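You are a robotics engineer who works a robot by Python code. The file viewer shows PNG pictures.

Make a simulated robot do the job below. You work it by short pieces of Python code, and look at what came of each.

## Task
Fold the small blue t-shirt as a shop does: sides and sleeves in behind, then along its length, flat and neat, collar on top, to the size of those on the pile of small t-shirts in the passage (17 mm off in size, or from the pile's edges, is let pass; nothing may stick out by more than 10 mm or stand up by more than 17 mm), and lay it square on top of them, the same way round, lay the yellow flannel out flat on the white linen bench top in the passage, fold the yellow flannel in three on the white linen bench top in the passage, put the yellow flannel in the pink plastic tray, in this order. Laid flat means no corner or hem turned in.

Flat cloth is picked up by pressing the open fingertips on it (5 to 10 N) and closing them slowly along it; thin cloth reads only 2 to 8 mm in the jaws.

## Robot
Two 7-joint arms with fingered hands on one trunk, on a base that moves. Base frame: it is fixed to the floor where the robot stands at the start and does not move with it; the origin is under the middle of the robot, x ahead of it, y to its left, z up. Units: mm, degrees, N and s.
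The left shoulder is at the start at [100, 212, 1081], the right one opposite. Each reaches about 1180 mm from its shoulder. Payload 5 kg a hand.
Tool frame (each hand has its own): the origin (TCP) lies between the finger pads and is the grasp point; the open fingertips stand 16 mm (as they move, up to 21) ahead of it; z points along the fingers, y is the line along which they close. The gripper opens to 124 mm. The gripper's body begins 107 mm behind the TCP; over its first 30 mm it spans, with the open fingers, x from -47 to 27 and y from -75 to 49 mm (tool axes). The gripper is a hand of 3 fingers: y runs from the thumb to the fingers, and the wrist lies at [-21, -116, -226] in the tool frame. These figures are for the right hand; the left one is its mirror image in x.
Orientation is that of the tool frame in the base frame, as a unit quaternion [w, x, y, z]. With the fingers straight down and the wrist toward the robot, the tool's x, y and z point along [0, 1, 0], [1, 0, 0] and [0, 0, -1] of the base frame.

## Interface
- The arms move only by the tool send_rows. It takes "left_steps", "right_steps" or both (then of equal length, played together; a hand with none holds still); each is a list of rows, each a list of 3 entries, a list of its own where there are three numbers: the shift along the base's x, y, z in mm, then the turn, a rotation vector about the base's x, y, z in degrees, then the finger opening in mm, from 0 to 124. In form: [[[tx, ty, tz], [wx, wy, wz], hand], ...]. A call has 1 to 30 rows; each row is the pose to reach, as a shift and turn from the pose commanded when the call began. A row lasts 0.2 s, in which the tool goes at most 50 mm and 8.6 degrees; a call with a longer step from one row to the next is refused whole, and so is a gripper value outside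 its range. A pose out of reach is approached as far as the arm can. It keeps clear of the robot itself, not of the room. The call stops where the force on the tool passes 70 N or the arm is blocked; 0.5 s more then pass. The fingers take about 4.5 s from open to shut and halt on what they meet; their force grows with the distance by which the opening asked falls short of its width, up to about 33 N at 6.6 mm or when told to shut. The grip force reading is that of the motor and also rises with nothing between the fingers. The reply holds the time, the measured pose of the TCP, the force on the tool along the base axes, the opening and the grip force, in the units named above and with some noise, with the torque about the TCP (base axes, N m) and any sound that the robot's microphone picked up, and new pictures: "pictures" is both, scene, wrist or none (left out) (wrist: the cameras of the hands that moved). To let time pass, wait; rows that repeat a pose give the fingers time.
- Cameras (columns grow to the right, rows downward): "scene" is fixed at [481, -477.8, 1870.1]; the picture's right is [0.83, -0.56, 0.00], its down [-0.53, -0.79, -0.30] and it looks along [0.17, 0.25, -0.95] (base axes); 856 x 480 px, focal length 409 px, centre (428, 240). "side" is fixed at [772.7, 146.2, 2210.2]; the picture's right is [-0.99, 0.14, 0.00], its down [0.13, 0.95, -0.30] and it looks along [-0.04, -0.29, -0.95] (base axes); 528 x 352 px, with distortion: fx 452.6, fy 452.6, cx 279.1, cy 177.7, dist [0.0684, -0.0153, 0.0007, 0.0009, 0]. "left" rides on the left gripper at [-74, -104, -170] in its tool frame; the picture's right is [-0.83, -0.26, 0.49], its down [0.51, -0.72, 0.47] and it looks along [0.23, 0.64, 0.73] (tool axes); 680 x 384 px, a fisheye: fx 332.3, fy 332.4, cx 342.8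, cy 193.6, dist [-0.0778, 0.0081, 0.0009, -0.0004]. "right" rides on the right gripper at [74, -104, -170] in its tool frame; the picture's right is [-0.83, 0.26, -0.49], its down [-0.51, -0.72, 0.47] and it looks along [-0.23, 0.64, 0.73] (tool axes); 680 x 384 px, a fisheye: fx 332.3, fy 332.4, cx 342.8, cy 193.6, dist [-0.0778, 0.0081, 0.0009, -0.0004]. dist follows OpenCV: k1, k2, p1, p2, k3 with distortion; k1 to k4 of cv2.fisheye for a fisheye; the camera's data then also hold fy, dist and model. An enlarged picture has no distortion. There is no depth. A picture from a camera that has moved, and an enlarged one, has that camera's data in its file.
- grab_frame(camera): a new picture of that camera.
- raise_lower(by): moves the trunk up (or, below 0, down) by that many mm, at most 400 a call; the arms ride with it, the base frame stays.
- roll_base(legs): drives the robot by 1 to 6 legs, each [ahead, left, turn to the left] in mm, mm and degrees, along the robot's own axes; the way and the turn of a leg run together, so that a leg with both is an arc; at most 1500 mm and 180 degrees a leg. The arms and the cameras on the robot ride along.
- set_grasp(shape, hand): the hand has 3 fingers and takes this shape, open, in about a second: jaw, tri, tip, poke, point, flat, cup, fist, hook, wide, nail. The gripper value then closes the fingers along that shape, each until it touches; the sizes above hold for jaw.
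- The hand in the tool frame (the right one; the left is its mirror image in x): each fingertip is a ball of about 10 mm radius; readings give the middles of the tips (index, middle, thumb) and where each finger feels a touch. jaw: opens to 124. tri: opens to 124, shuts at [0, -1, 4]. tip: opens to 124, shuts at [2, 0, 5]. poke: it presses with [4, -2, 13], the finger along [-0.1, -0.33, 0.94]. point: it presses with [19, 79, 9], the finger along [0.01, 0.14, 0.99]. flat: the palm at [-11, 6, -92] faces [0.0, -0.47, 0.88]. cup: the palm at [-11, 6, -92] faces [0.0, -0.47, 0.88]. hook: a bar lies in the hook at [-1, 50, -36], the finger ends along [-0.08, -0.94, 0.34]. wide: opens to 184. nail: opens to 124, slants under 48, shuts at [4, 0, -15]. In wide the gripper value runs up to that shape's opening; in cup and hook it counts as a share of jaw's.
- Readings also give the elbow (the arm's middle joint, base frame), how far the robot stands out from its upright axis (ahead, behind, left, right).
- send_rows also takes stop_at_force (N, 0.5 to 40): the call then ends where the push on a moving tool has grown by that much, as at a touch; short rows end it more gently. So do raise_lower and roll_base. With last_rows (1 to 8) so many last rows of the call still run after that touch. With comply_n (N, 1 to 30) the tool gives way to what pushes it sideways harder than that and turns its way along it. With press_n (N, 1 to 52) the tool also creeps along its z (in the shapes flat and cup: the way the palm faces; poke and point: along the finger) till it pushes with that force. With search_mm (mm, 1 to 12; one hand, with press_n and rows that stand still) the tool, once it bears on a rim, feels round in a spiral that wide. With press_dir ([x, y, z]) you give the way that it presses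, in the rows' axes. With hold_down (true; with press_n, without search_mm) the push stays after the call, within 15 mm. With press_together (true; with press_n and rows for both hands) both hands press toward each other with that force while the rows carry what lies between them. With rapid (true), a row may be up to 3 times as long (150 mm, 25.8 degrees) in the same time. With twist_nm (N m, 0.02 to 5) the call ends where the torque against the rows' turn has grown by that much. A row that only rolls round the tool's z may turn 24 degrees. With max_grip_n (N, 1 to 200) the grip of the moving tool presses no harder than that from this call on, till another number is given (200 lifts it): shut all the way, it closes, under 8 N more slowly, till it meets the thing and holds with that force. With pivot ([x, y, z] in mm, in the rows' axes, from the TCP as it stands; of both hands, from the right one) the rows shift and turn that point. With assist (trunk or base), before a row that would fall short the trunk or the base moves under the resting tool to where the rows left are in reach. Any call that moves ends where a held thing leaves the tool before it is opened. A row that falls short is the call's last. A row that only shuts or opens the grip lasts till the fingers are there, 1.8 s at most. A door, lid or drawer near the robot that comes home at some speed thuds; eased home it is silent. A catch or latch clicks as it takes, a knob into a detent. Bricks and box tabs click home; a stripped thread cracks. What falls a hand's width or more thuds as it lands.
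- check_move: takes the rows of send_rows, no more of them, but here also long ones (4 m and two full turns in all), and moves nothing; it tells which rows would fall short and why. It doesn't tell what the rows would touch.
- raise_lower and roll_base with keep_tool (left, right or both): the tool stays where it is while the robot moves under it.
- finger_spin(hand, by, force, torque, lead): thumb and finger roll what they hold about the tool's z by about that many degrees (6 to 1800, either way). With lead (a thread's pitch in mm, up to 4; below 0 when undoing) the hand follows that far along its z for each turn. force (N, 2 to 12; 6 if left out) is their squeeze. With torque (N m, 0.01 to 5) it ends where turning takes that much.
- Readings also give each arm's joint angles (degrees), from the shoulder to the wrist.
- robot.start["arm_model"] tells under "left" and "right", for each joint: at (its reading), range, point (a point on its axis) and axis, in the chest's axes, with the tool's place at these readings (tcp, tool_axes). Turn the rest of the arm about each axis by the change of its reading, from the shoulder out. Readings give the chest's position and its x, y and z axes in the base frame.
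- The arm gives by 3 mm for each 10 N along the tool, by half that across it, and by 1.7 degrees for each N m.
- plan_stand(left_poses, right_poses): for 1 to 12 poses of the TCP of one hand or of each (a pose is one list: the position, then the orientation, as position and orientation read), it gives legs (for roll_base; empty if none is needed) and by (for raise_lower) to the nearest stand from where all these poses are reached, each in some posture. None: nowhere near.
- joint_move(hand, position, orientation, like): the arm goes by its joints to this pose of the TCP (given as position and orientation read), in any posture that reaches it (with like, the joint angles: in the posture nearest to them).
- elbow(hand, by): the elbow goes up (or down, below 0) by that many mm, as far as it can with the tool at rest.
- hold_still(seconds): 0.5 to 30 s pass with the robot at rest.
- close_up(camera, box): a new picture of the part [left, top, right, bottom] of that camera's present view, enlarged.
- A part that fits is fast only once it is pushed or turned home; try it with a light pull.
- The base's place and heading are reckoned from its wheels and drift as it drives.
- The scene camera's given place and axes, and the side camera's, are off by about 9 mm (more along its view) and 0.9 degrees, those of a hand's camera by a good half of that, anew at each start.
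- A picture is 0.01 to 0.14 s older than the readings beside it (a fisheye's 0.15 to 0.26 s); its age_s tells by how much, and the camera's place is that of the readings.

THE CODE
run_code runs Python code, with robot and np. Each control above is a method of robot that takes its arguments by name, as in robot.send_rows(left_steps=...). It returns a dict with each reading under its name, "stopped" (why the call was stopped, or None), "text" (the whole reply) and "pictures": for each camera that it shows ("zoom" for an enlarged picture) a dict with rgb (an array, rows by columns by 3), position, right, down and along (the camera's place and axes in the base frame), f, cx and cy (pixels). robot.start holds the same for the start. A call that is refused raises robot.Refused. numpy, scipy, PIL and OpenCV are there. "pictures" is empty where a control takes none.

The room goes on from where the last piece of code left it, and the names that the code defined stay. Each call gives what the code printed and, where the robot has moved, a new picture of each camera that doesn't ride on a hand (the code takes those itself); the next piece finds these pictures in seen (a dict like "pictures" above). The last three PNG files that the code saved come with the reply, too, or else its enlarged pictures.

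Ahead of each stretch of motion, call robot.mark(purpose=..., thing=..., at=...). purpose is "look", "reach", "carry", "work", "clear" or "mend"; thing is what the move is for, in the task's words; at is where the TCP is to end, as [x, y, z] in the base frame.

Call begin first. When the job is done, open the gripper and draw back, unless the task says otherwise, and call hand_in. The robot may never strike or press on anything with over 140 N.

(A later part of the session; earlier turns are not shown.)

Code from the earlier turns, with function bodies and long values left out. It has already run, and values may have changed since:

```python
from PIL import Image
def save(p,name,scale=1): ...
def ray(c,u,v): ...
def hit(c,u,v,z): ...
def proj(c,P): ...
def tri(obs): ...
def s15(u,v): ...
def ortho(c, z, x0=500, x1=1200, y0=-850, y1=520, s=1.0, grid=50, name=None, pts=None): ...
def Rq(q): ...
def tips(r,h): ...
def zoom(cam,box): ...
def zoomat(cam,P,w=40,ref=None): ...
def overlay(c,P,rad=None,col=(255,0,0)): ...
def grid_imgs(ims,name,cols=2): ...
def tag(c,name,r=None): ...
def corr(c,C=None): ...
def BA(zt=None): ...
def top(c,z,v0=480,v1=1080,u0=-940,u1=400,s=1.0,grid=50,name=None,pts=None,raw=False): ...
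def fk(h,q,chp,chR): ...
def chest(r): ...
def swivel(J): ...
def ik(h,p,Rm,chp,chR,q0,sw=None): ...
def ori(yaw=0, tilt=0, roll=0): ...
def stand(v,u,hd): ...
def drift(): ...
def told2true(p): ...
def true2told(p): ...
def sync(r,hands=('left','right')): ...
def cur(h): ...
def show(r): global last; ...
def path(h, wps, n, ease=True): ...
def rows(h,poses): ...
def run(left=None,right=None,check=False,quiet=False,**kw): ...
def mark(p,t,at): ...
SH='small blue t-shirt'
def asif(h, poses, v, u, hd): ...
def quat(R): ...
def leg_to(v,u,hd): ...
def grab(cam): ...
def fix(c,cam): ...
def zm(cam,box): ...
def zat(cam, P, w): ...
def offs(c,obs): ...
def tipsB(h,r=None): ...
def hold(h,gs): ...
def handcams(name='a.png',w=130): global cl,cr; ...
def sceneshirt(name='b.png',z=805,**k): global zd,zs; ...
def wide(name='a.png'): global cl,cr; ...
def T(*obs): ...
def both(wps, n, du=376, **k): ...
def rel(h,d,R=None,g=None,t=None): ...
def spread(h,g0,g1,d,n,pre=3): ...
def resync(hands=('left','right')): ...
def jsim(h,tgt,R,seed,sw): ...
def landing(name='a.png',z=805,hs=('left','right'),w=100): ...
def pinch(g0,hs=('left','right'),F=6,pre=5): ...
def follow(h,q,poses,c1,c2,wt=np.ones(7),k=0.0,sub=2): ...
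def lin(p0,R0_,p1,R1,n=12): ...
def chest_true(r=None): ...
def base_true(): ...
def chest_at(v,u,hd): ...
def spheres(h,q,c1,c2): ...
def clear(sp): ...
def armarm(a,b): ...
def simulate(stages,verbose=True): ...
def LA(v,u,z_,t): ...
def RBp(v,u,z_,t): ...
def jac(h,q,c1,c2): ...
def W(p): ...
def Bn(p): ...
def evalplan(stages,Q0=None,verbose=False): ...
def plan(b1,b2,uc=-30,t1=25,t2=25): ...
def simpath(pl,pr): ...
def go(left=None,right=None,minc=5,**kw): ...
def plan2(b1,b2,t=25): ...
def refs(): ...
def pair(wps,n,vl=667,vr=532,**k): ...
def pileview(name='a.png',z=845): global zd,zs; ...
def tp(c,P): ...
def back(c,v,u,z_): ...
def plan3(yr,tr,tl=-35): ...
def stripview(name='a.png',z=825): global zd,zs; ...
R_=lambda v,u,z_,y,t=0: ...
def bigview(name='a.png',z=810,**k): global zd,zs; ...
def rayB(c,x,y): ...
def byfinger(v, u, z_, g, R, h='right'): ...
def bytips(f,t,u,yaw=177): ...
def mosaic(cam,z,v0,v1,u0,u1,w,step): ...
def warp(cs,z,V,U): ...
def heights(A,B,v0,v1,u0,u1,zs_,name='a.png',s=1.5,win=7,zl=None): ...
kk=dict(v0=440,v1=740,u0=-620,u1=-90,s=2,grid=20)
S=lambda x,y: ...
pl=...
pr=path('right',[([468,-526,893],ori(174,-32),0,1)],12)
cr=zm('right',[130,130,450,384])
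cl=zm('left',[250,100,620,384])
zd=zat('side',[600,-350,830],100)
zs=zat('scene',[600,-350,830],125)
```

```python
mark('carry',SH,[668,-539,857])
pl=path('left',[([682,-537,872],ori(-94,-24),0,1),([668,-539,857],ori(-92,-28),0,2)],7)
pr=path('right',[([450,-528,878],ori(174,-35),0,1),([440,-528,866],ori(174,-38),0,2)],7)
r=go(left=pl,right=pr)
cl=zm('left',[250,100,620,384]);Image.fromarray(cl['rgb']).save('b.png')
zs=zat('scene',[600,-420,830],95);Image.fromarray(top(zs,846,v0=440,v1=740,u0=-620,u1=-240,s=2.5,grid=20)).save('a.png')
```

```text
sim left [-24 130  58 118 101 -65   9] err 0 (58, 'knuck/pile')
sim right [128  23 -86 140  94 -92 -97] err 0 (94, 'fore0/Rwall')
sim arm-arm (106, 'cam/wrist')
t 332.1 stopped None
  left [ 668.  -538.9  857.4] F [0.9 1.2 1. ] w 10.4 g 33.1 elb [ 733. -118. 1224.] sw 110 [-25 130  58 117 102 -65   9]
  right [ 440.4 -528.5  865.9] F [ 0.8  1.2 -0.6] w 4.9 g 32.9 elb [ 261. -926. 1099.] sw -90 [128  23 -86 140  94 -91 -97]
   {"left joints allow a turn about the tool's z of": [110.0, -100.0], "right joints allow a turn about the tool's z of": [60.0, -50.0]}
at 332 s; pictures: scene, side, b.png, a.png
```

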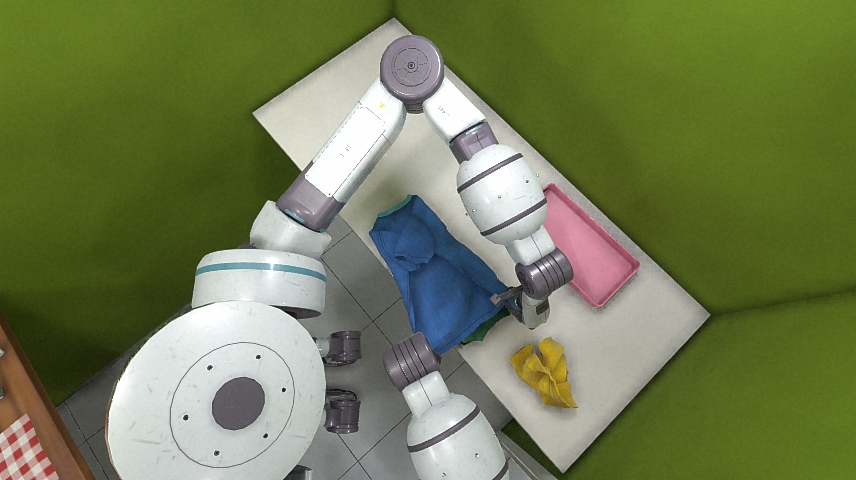

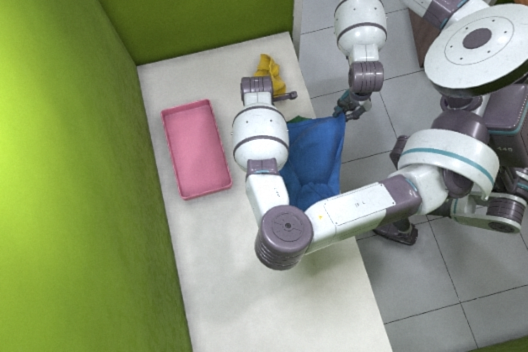

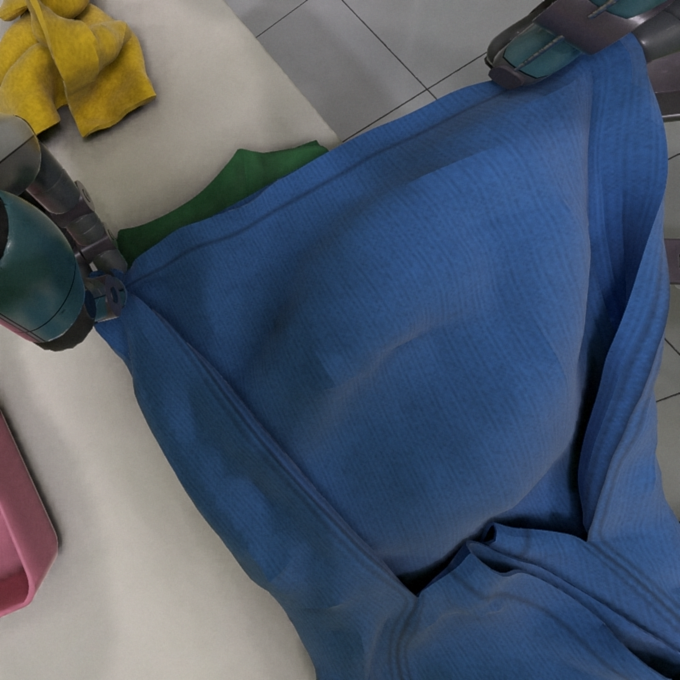

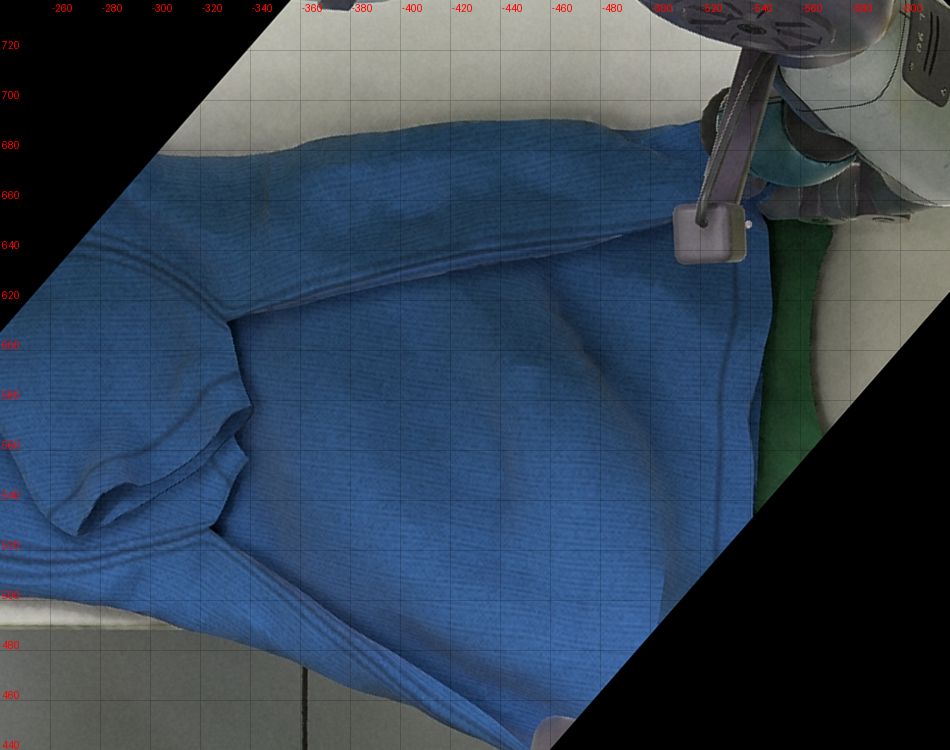

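```python
mark('work',SH,[580,-541,868])
pr=path('right',[([452,-531,892],ori(174,-33),0,1.5),([474,-534,908],ori(173,-28),0,3.2),([490,-536,914],ori(172,-24),0,5.2),([520,-538,916],ori(170,-12),0,6.6),([556,-540,895],ori(168,-1),0,8),([580,-541,868],ori(166,8),0,9.2)],30,ease=False)
pl=path('left',[([668,-539,857],ori(-92,-28),0,1.0),([668,-541,862],ori(-92,-28),20,2.2),([668,-549,868],ori(-92,-27),42,3.4),([674,-556,892],ori(-93,-20),44,4.3),([715,-480,925],ori(-98,-8),44,5.6),([720,-330,930],ori(-104,2),40,7.4),([700,-220,915],ori(-108,6),36,9.2)],30,ease=False)
r=go(left=pl,right=pr)
zd=zat('side',[600,-350,830],100);zs=zat('scene',[600,-350,830],125)
grid_imgs([top(zd,840,**kk),top(zs,840,**kk)],'a.png',1)
cr=zm('right',[190,130,470,384]);Image.fromarray(cr['rgb']).save('b.png')
cl=zm('left',[230,30,560,360]);Image.fromarray(cl['rgb']).save('c.png')
```

```text
sim left [-17  69  70 124 121 -81 -50] err 0 (58, 'knuck/pile')
sim right [ 125    5  -89   87  129 -114 -115] err 0 (39, 'elbow/Rwall')
sim arm-arm (48, 'cam/wrist')
t 338.6 stopped None
  left [ 700.2 -219.7  916.3] F [-0.2 -0.2  0.2] w 36.7 g 0.1 elb [494. 227. 987.] sw 72 [-17  69  70 124 121 -81 -50]
  right [ 579.8 -540.6  868.4] F [-0.7  0.3  0.1] w 4.6 g 32.7 elb [ 376. -827. 1119.] sw -98 [ 132    5  -97   87  134 -108 -119]
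   {"left joints allow a turn about the tool's z of": [140.0, -70.0], "right joints allow a turn about the tool's z of": [130.0, -60.0]}
at 339 s; pictures: scene, side, a.png, b.png, c.png
```

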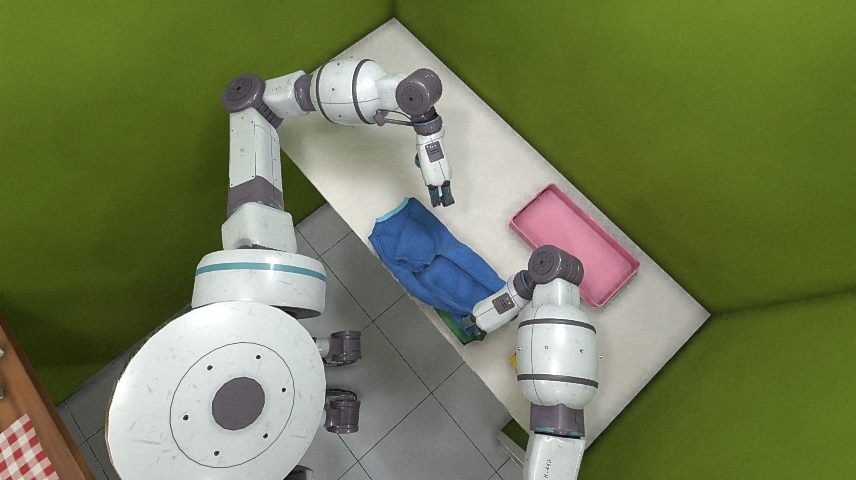

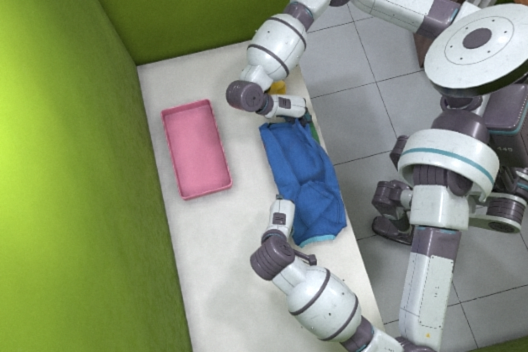

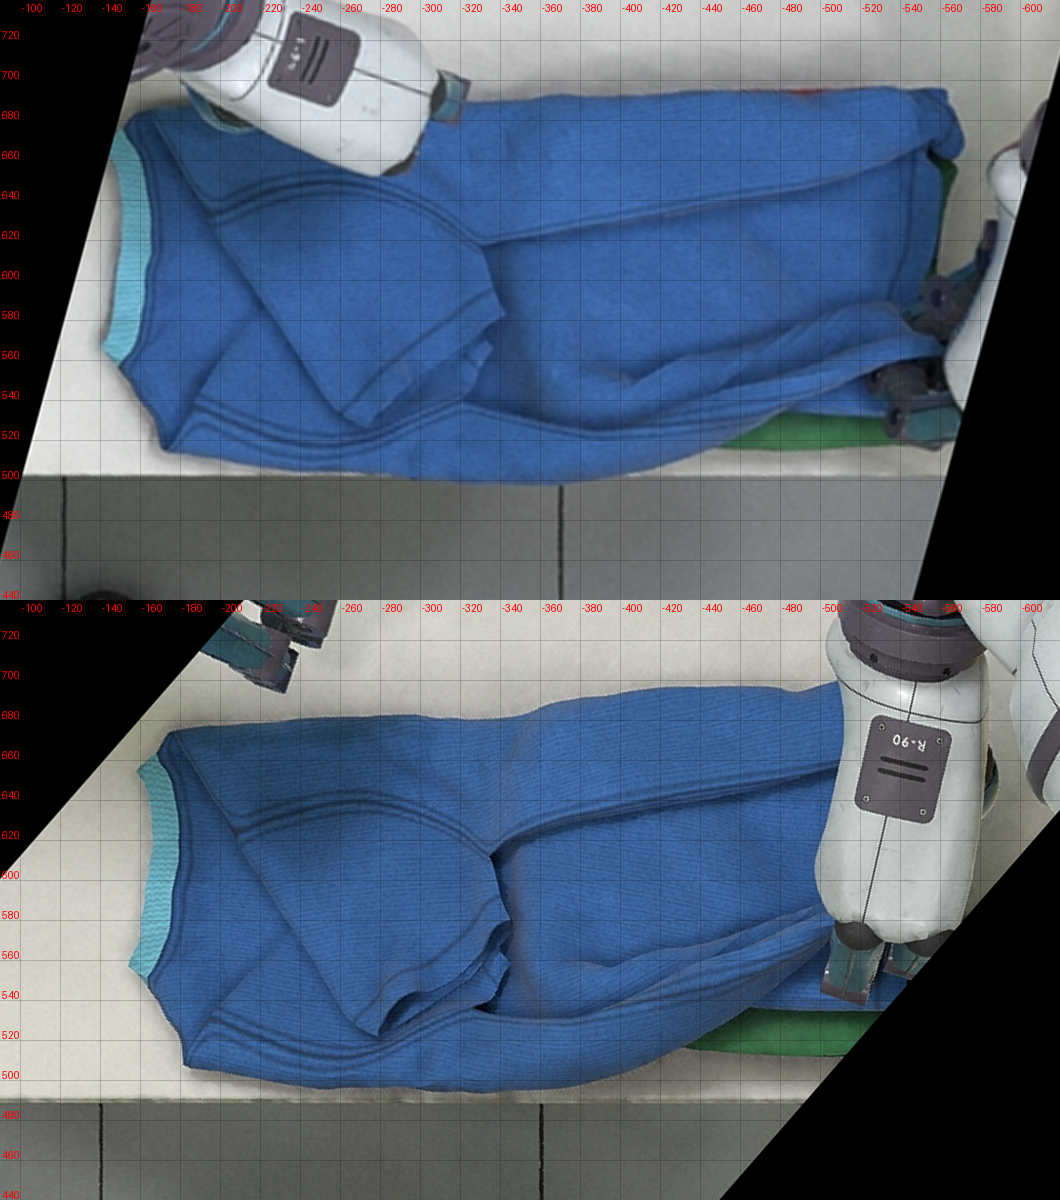

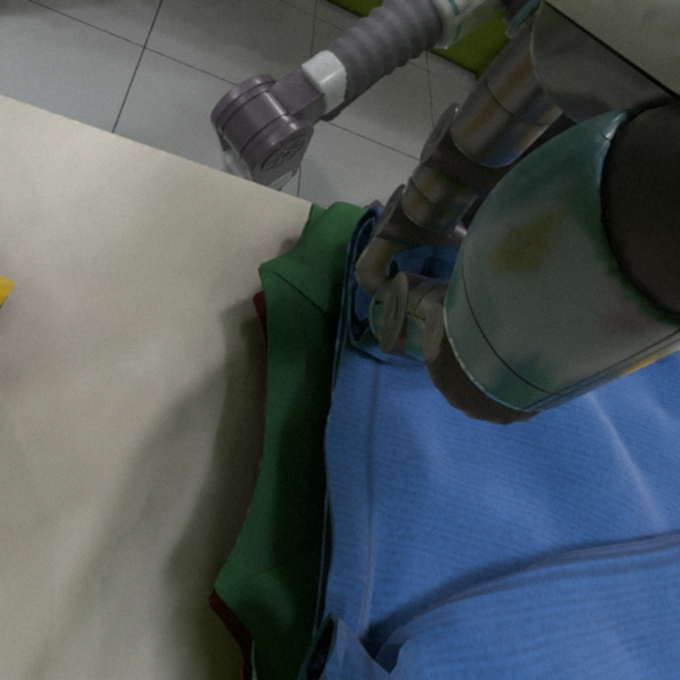

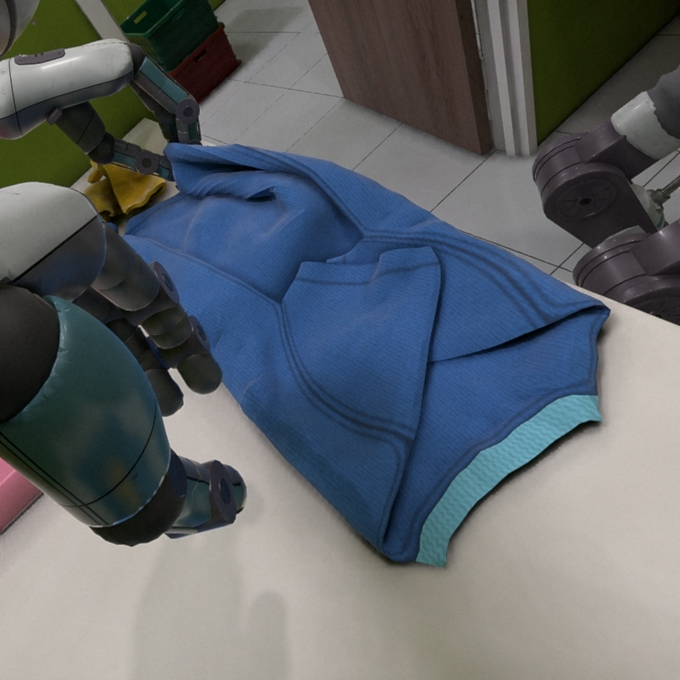

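```python
mark('mend',SH,[596,-540,902])
pr=path('right',[([584,-540,888],ori(166,8),0,1),([597,-540,902],ori(166,10),0,2)],10)
pl=path('left',[([645,-182,868],ori(-106,3),18,1),([622,-180,824],ori(-104,0),12,2)],10)
r=go(left=pl,right=pr)
p,R,g=cur('left')
pl=[(p+[0,0,-5],R,g)]*3+[(p+np.array([6,20,0])*s+[0,0,-5],R,g) for s in np.linspace(0.2,1,5)]
r=run(left=pl,press_n=5)
zd=zat('side',[600,-350,830],100);zs=zat('scene',[600,-350,830],125)
grid_imgs([top(zd,840,**kk),top(zs,840,**kk)],'a.png',1)
cr=zm('right',[190,130,470,384]);Image.fromarray(cr['rgb']).save('b.png')
cl=zm('left',[230,30,560,360]);Image.fromarray(cl['rgb']).save('c.png')
```

```text
sim left [-22  55  67 137 109 -80 -49] err 0 (41, 'elbow/Lwall')
sim right [ 133    2  -95   82  137 -113 -120] err 0 (43, 'elbow/Rwall')
sim arm-arm (242, 'knuck/cuff')
t 341.4 stopped None
  left [ 621.7 -180.   823.1] F [-0.1  0.2  0.5] w 12.9 g 0.1 elb [392. 254. 944.] sw 73 [-23  56  67 137 108 -80 -49]
  right [ 596.5 -539.8  901.8] F [-1.   0.1 -0.3] w 4.6 g 33.3 elb [ 387. -811. 1131.] sw -98 [ 133    2  -95   82  136 -112 -120]
   {"left joints allow a turn about the tool's z of": [120.0, -30.0], "right joints allow a turn about the tool's z of": [140.0, -50.0]}
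t 343.4 stopped None
  left [ 627.4 -160.9  818.4] F [-1.1 -1.3  5.2] w 11.6 g 0.1 elb [378. 256. 938.] sw 73 [-23  54  68 135 109 -82 -52]
  right [ 596.2 -539.9  901.6] F [-1.  -0.2 -0.6] w 4.6 g 32.7 elb [ 387. -811. 1130.] sw -98 [ 133    2  -95   82  137 -112 -120]
   {"left joints allow a turn about the tool's z of": [110.0, -30.0]}
at 343 s; pictures: scene, side, a.png, b.png, c.png
```

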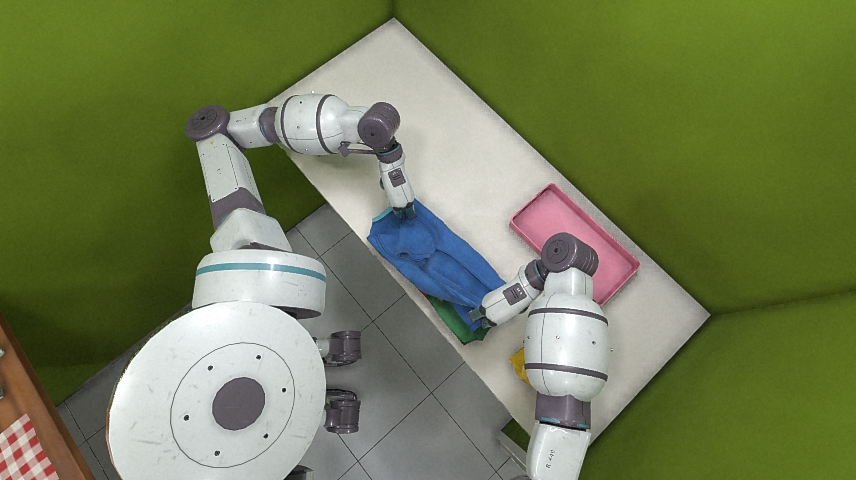

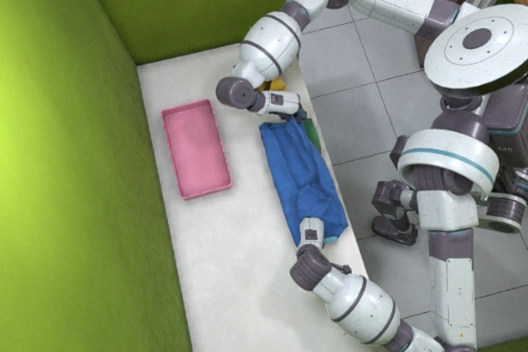

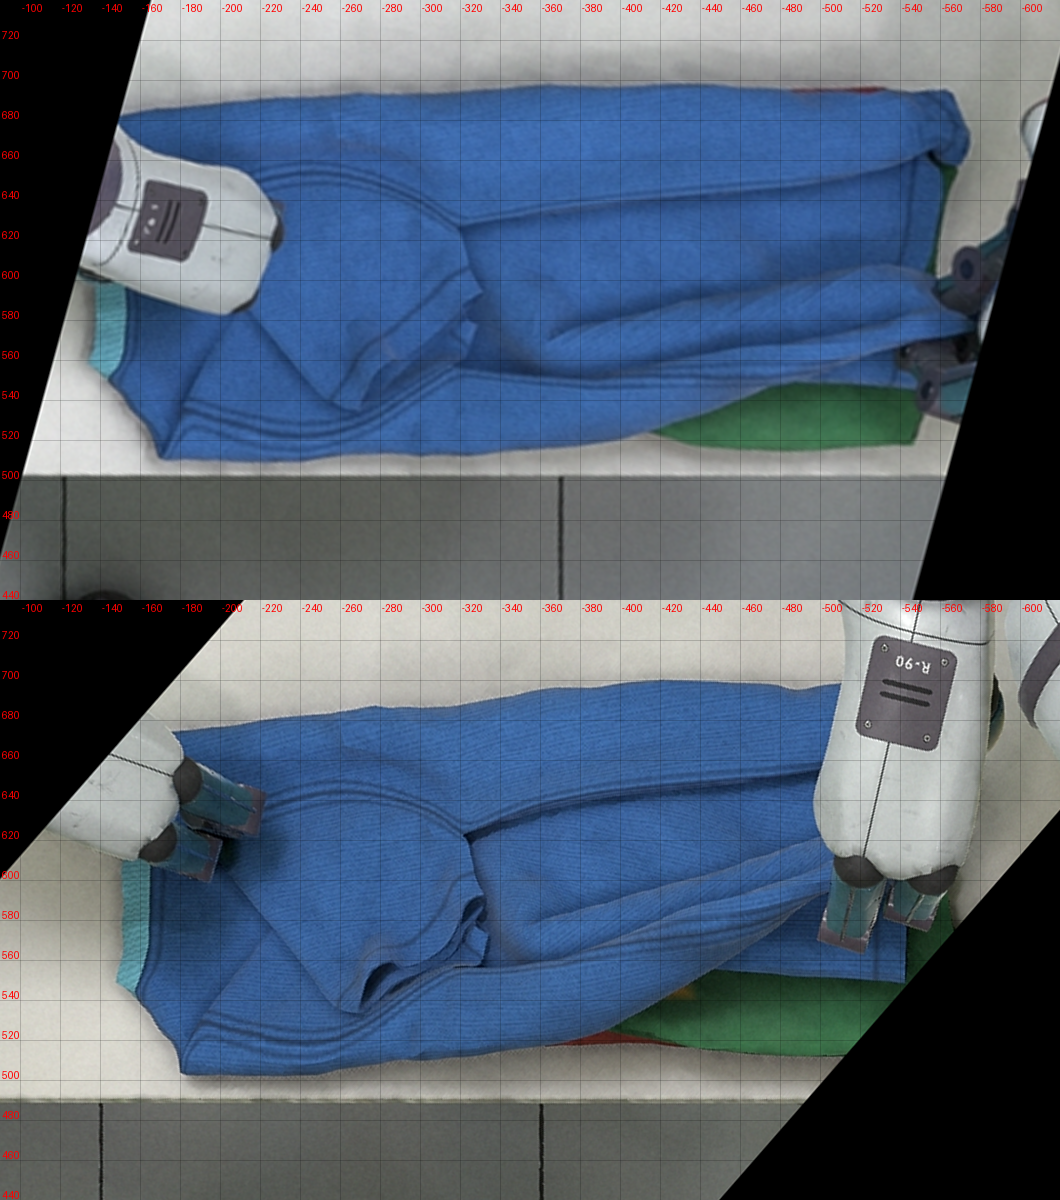

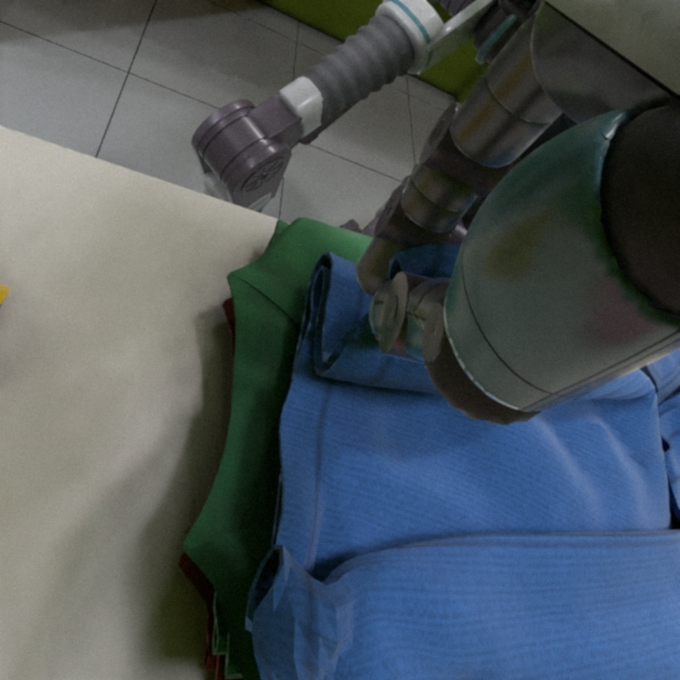

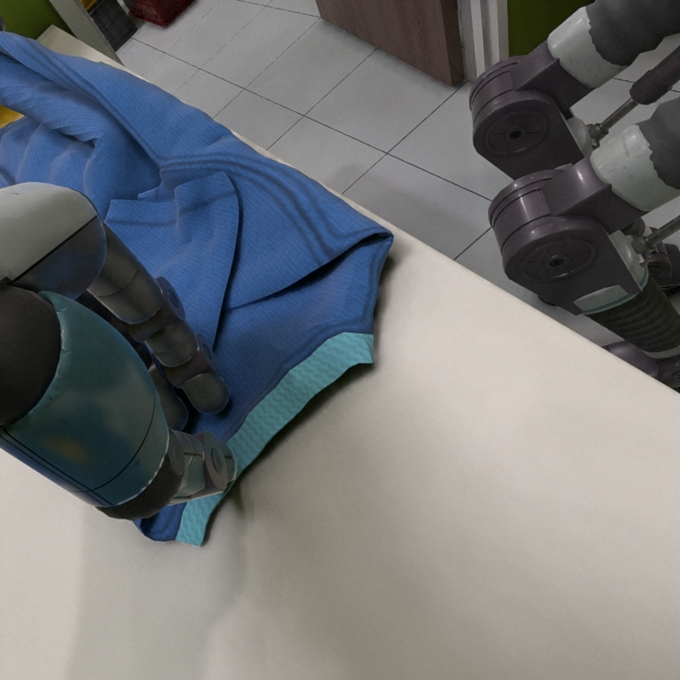

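```python
mark('mend',SH,[648,-532,888])
pr=path('right',[([622,-537,905],ori(160,8),0,1),([650,-531,890],ori(156,6),0,2)],8)
r=go(right=pr)
z2=zat('side',[600,-470,850],55);Image.fromarray(z2['rgb']).resize((1056,708),Image.LANCZOS).save('a.png')
cr=zm('right',[190,130,470,384]);Image.fromarray(cr['rgb']).save('b.png')
zs=zat('scene',[600,-420,830],95);Image.fromarray(top(zs,846,v0=440,v1=740,u0=-620,u1=-240,s=2.5,grid=20)).save('c.png')
```

```text
sim right [ 133   -1  -96   74  135 -108 -116] err 0 (49, 'elbow/Rwall')
sim arm-arm (276, 'knuck/knuck')
t 345.4 stopped None
  left [ 627.7 -160.7  818.6] F [-1.5 -0.5  4.4] w 11.0 g 0.1 elb [378. 255. 939.] sw 73 [-23  54  68 135 109 -82 -52]
  right [ 650.2 -531.6  889.5] F [-1.  -0.1 -0.4] w 4.6 g 33.5 elb [ 401. -792. 1125.] sw -98 [ 132    0  -95   74  135 -108 -116]
   {"right joints allow a turn about the tool's z of": [130.0, -60.0]}
at 345 s; pictures: scene, side, a.png, b.png, c.png
```

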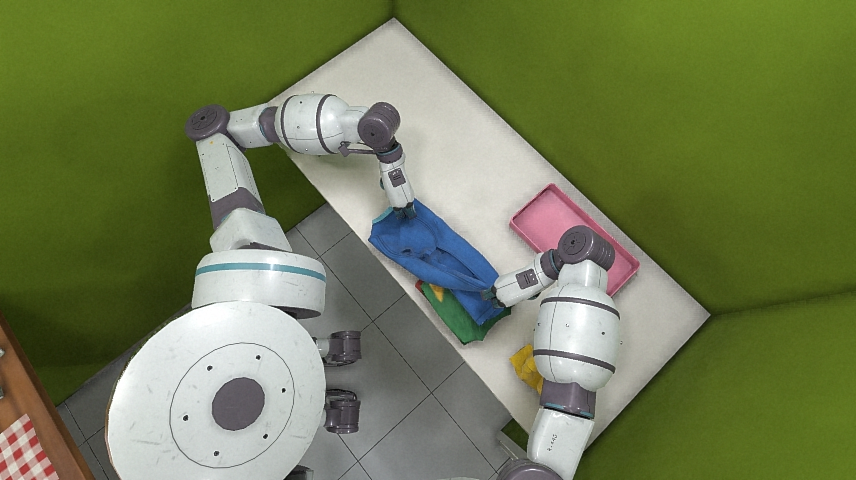

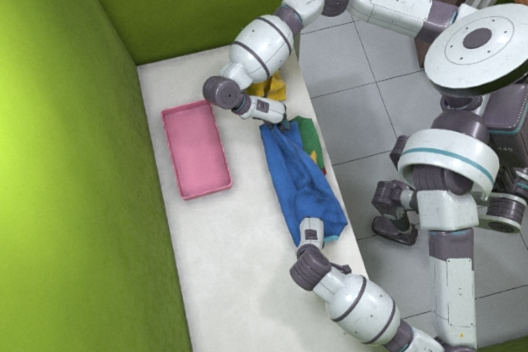

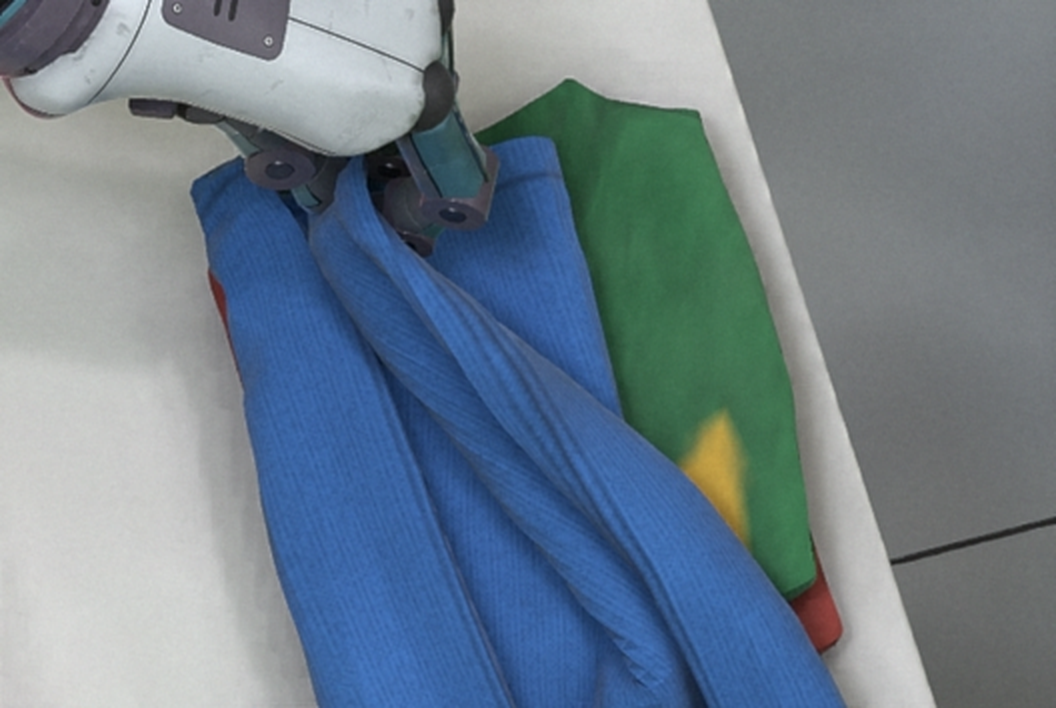

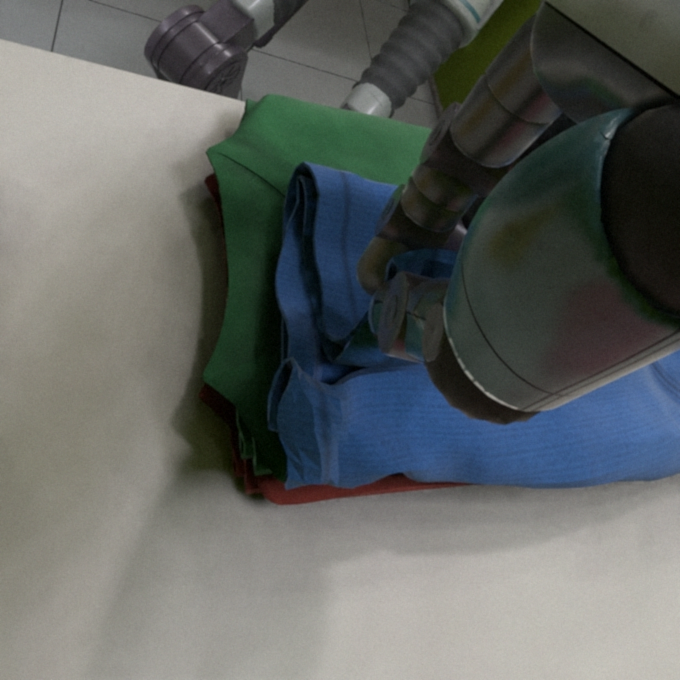

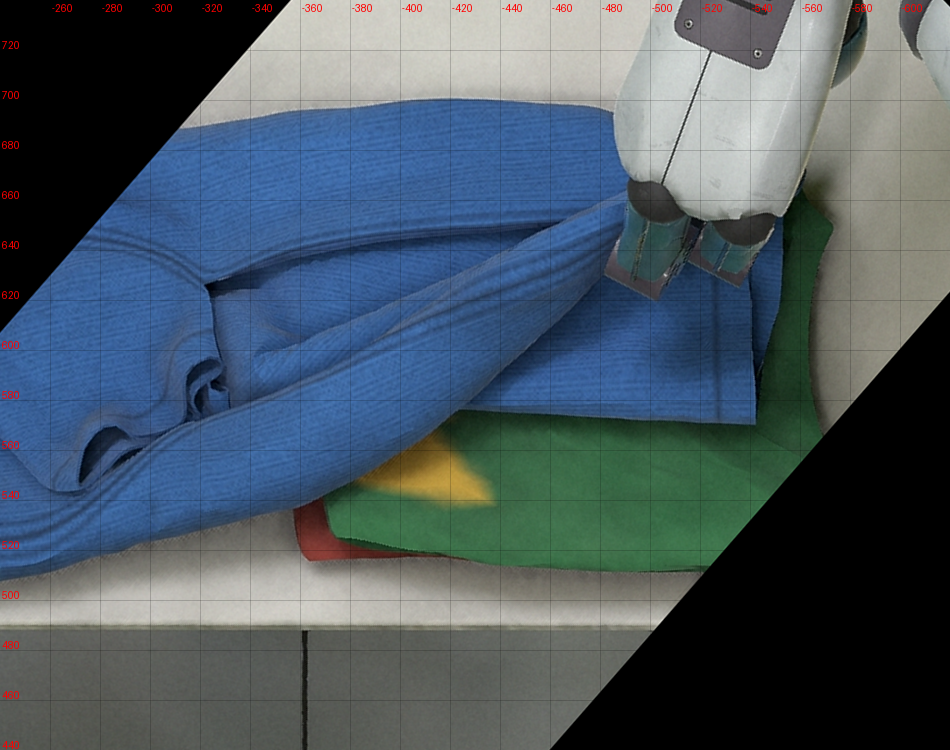

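```python
mark('mend',SH,[552,-541,866])
pr=path('right',[([622,-528,932],ori(160,4),0,1),([574,-527,952],ori(164,-3),0,2),([534,-532,934],ori(168,-8),0,2.9),([508,-537,905],ori(168,-6),0,3.7),([528,-540,886],ori(167,4),0,4.5),([551,-541,866],ori(165,10),0,5.3)],22)
r=go(right=pr)
z2=zat('side',[600,-430,850],66);Image.fromarray(z2['rgb']).resize((1056,708),Image.LANCZOS).save('a.png')
cr=zm('right',[190,130,470,384]);Image.fromarray(cr['rgb']).save('b.png')
zs=zat('scene',[600,-380,830],110);Image.fromarray(top(zs,846,v0=440,v1=740,u0=-620,u1=-200,s=2.5,grid=20)).save('c.png')
```

```text
sim right [ 131    7  -97   91  135 -107 -117] err 0 (41, 'elbow/Rwall')
sim arm-arm (277, 'knuck/knuck')
t 350.3 stopped None
  left [ 627.6 -160.6  818.7] F [-0.4 -0.3  5.1] w 11.0 g 0.0 elb [378. 255. 940.] sw 73 [-23  54  68 135 109 -82 -52]
  right [ 550.6 -541.4  866.3] F [-1.4 -0.3  0. ] w 4.6 g 33.2 elb [ 363. -841. 1116.] sw -98 [ 131    7  -97   91  136 -107 -117]
   {"right joints allow a turn about the tool's z of": [130.0, -60.0]}
at 350 s; pictures: scene, side, a.png, b.png, c.png
```

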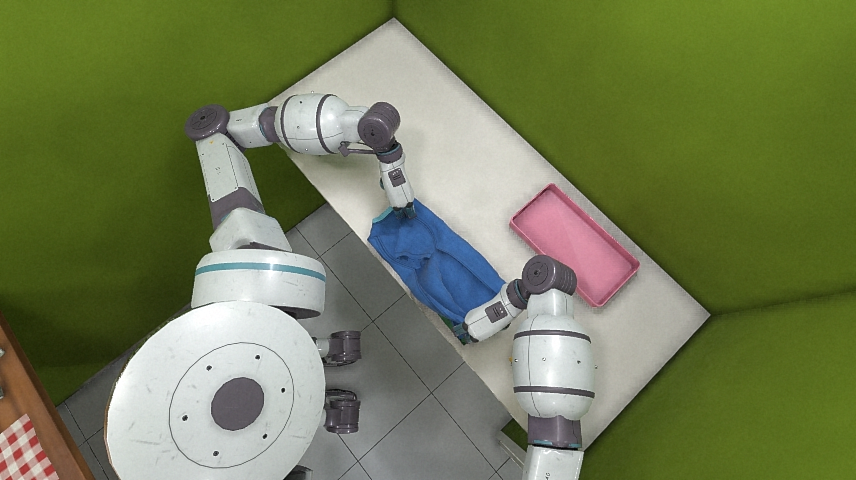

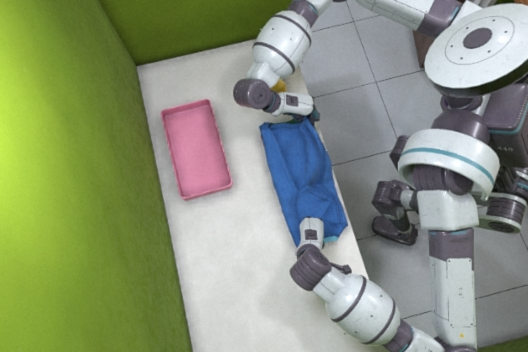

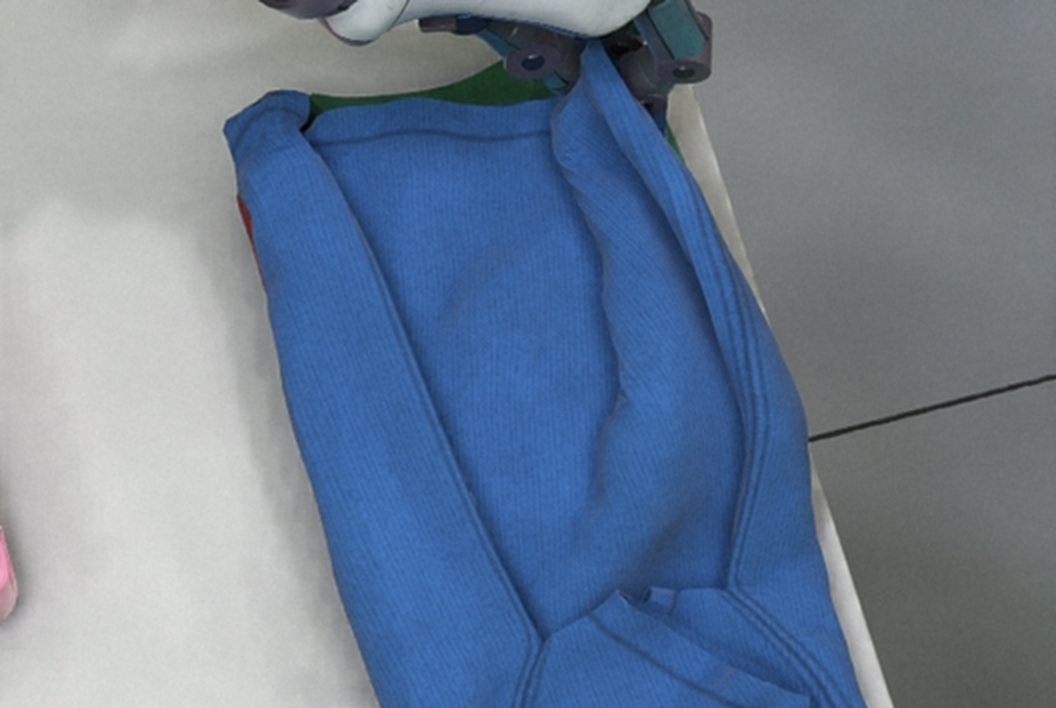

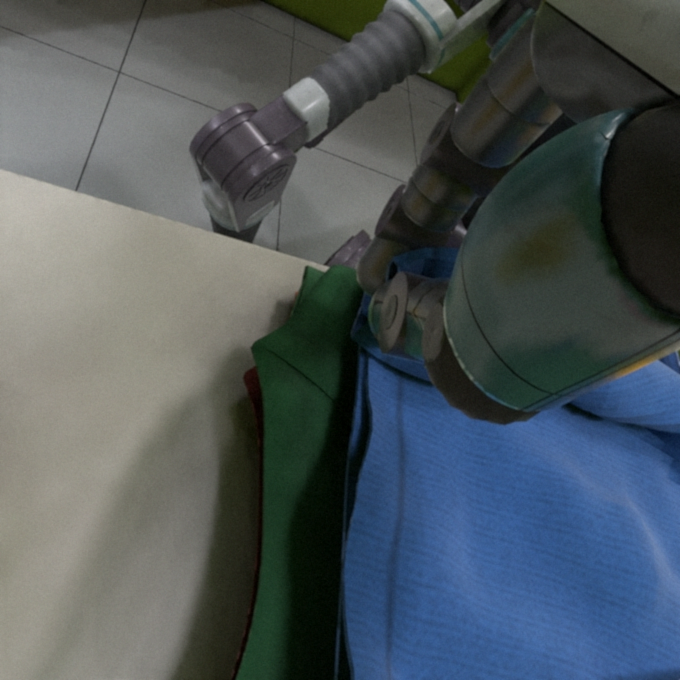

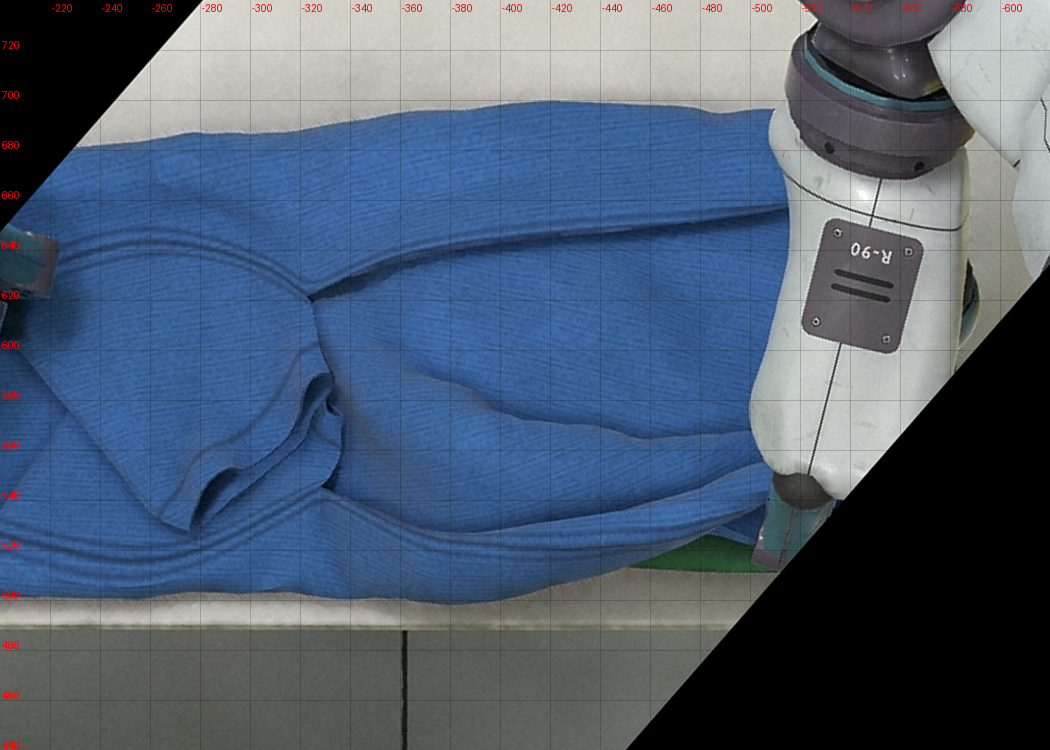

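```python
mark('clear',SH,[600,-470,925])
pr=path('right',[([558,-540,868],ori(167,2),16,1),([571,-539,872],ori(169,-8),36,2.2),([596,-538,873],ori(170,-12),44,3.3),([628,-538,874],ori(170,-12),44,4.3),([636,-536,896],ori(170,-12),44,5),([600,-500,935],ori(170,-12),44,6.2)],20,ease=False)
r=go(right=pr)
z2=zat('side',[600,-430,850],66);Image.fromarray(z2['rgb']).resize((1056,708),Image.LANCZOS).save('a.png')
cr=zm('right',[190,130,520,384]);Image.fromarray(cr['rgb']).save('b.png')
cl=zm('left',[230,30,480,280]);Image.fromarray(cl['rgb']).save('c.png')
```

```text
sim right [ 139    4  -91   96  125 -100 -116] err 0 (42, 'elbow/Rwall')
sim arm-arm (258, 'knuck/knuck')
t 354.8 stopped None
  left [ 627.8 -160.9  818.4] F [-1.   0.1  5.1] w 11.2 g 0.1 elb [378. 256. 941.] sw 73 [-23  54  68 135 109 -82 -52]
  right [ 599.7 -500.5  935.3] F [-0.8  0.3 -0.2] w 42.8 g 0.1 elb [ 369. -818. 1189.] sw -100 [ 140    4  -92   97  125  -99 -117]
   {"right joints allow a turn about the tool's z of": [110.0, -70.0]}
at 355 s; pictures: scene, side, a.png, b.png, c.png
```

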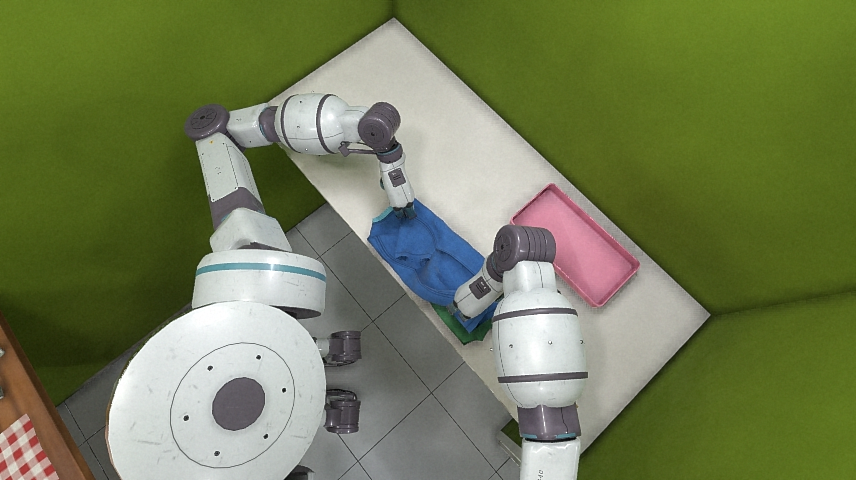

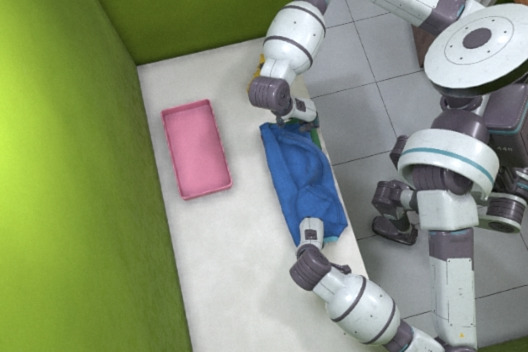

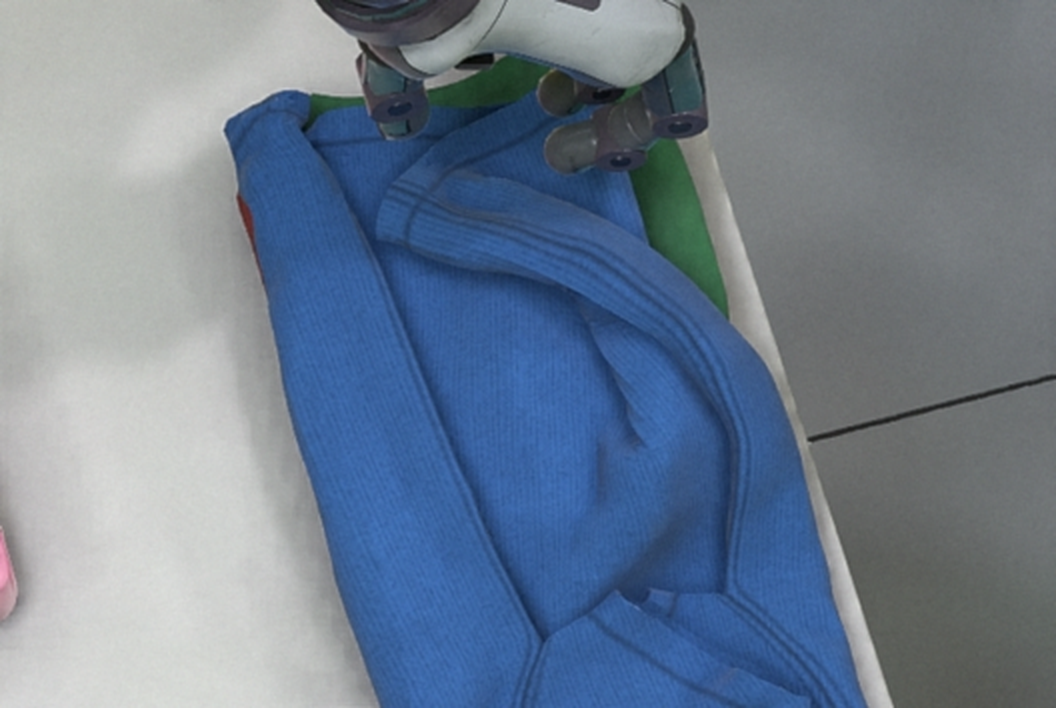

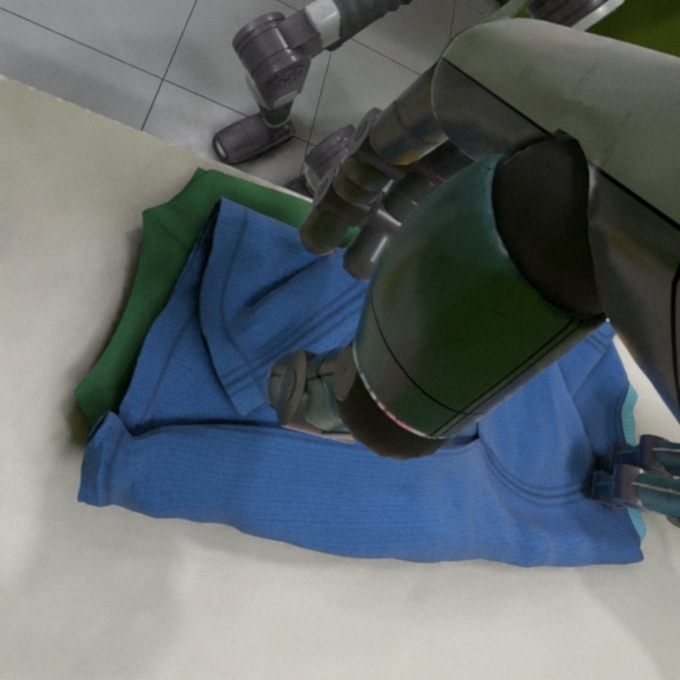

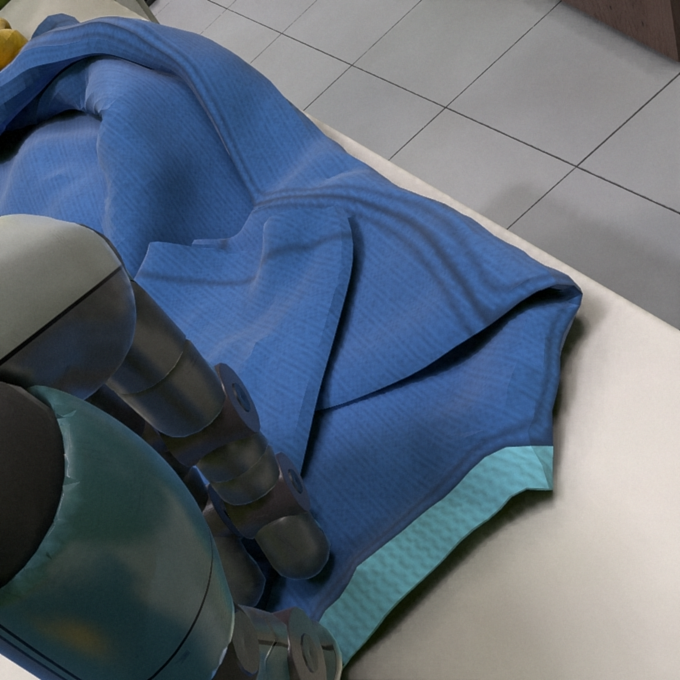

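```python
mark('work',SH,[578,-536,862])
pr=path('right',[([600,-498,900],ori(168,-5),24,1),([598,-497,864],ori(166,0),12,2)],7)
r=go(right=pr)
p,R,g=cur('right')
pr=[(p+[0,0,-1],R,g)]*2+[(p+np.array([-20,-39,0])*s+[0,0,-1],R,g) for s in np.linspace(1/7,1,7)]
r=run(right=pr,press_n=2)
z2=zat('side',[600,-430,850],66);Image.fromarray(z2['rgb']).resize((1056,708),Image.LANCZOS).save('a.png')
cr=zm('right',[190,130,520,384]);Image.fromarray(cr['rgb']).save('b.png')
zs=zat('scene',[600,-380,830],110);Image.fromarray(top(zs,846,v0=440,v1=740,u0=-620,u1=-200,s=2.5,grid=20)).save('c.png')
```

```text
sim right [ 133    1  -96   89  129 -102 -117] err 0 (51, 'elbow/Rwall')
sim arm-arm (239, 'knuck/knuck')
t 356.7 stopped None
  left [ 627.9 -160.6  818.6] F [ 1.  -0.4  6.5] w 10.8 g 0.1 elb [378. 255. 940.] sw 73 [-23  54  68 135 109 -82 -52]
  right [ 598.1 -496.3  863.7] F [-1.   0.1 -0.3] w 14.1 g 19.9 elb [ 392. -805. 1128.] sw -98 [ 133    2  -96   89  129 -102 -117]
   {"right joints allow a turn about the tool's z of": [120.0, -70.0]}
t 358.9 stopped None
  left [ 627.5 -160.4  818.5] F [-0.4  0.7  5.4] w 11.2 g 0.0 elb [378. 255. 940.] sw 73 [-23  54  68 135 109 -82 -52]
  right [ 578.5 -535.4  855.6] F [-0.6  0.9  0.2] w 8.0 g 0.6 elb [ 365. -837. 1119.] sw -97 [ 131    6  -96   93  127 -102 -118]
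   {"right joints allow a turn about the tool's z of": [120.0, -70.0]}
at 359 s; pictures: scene, side, a.png, b.png, c.png
```

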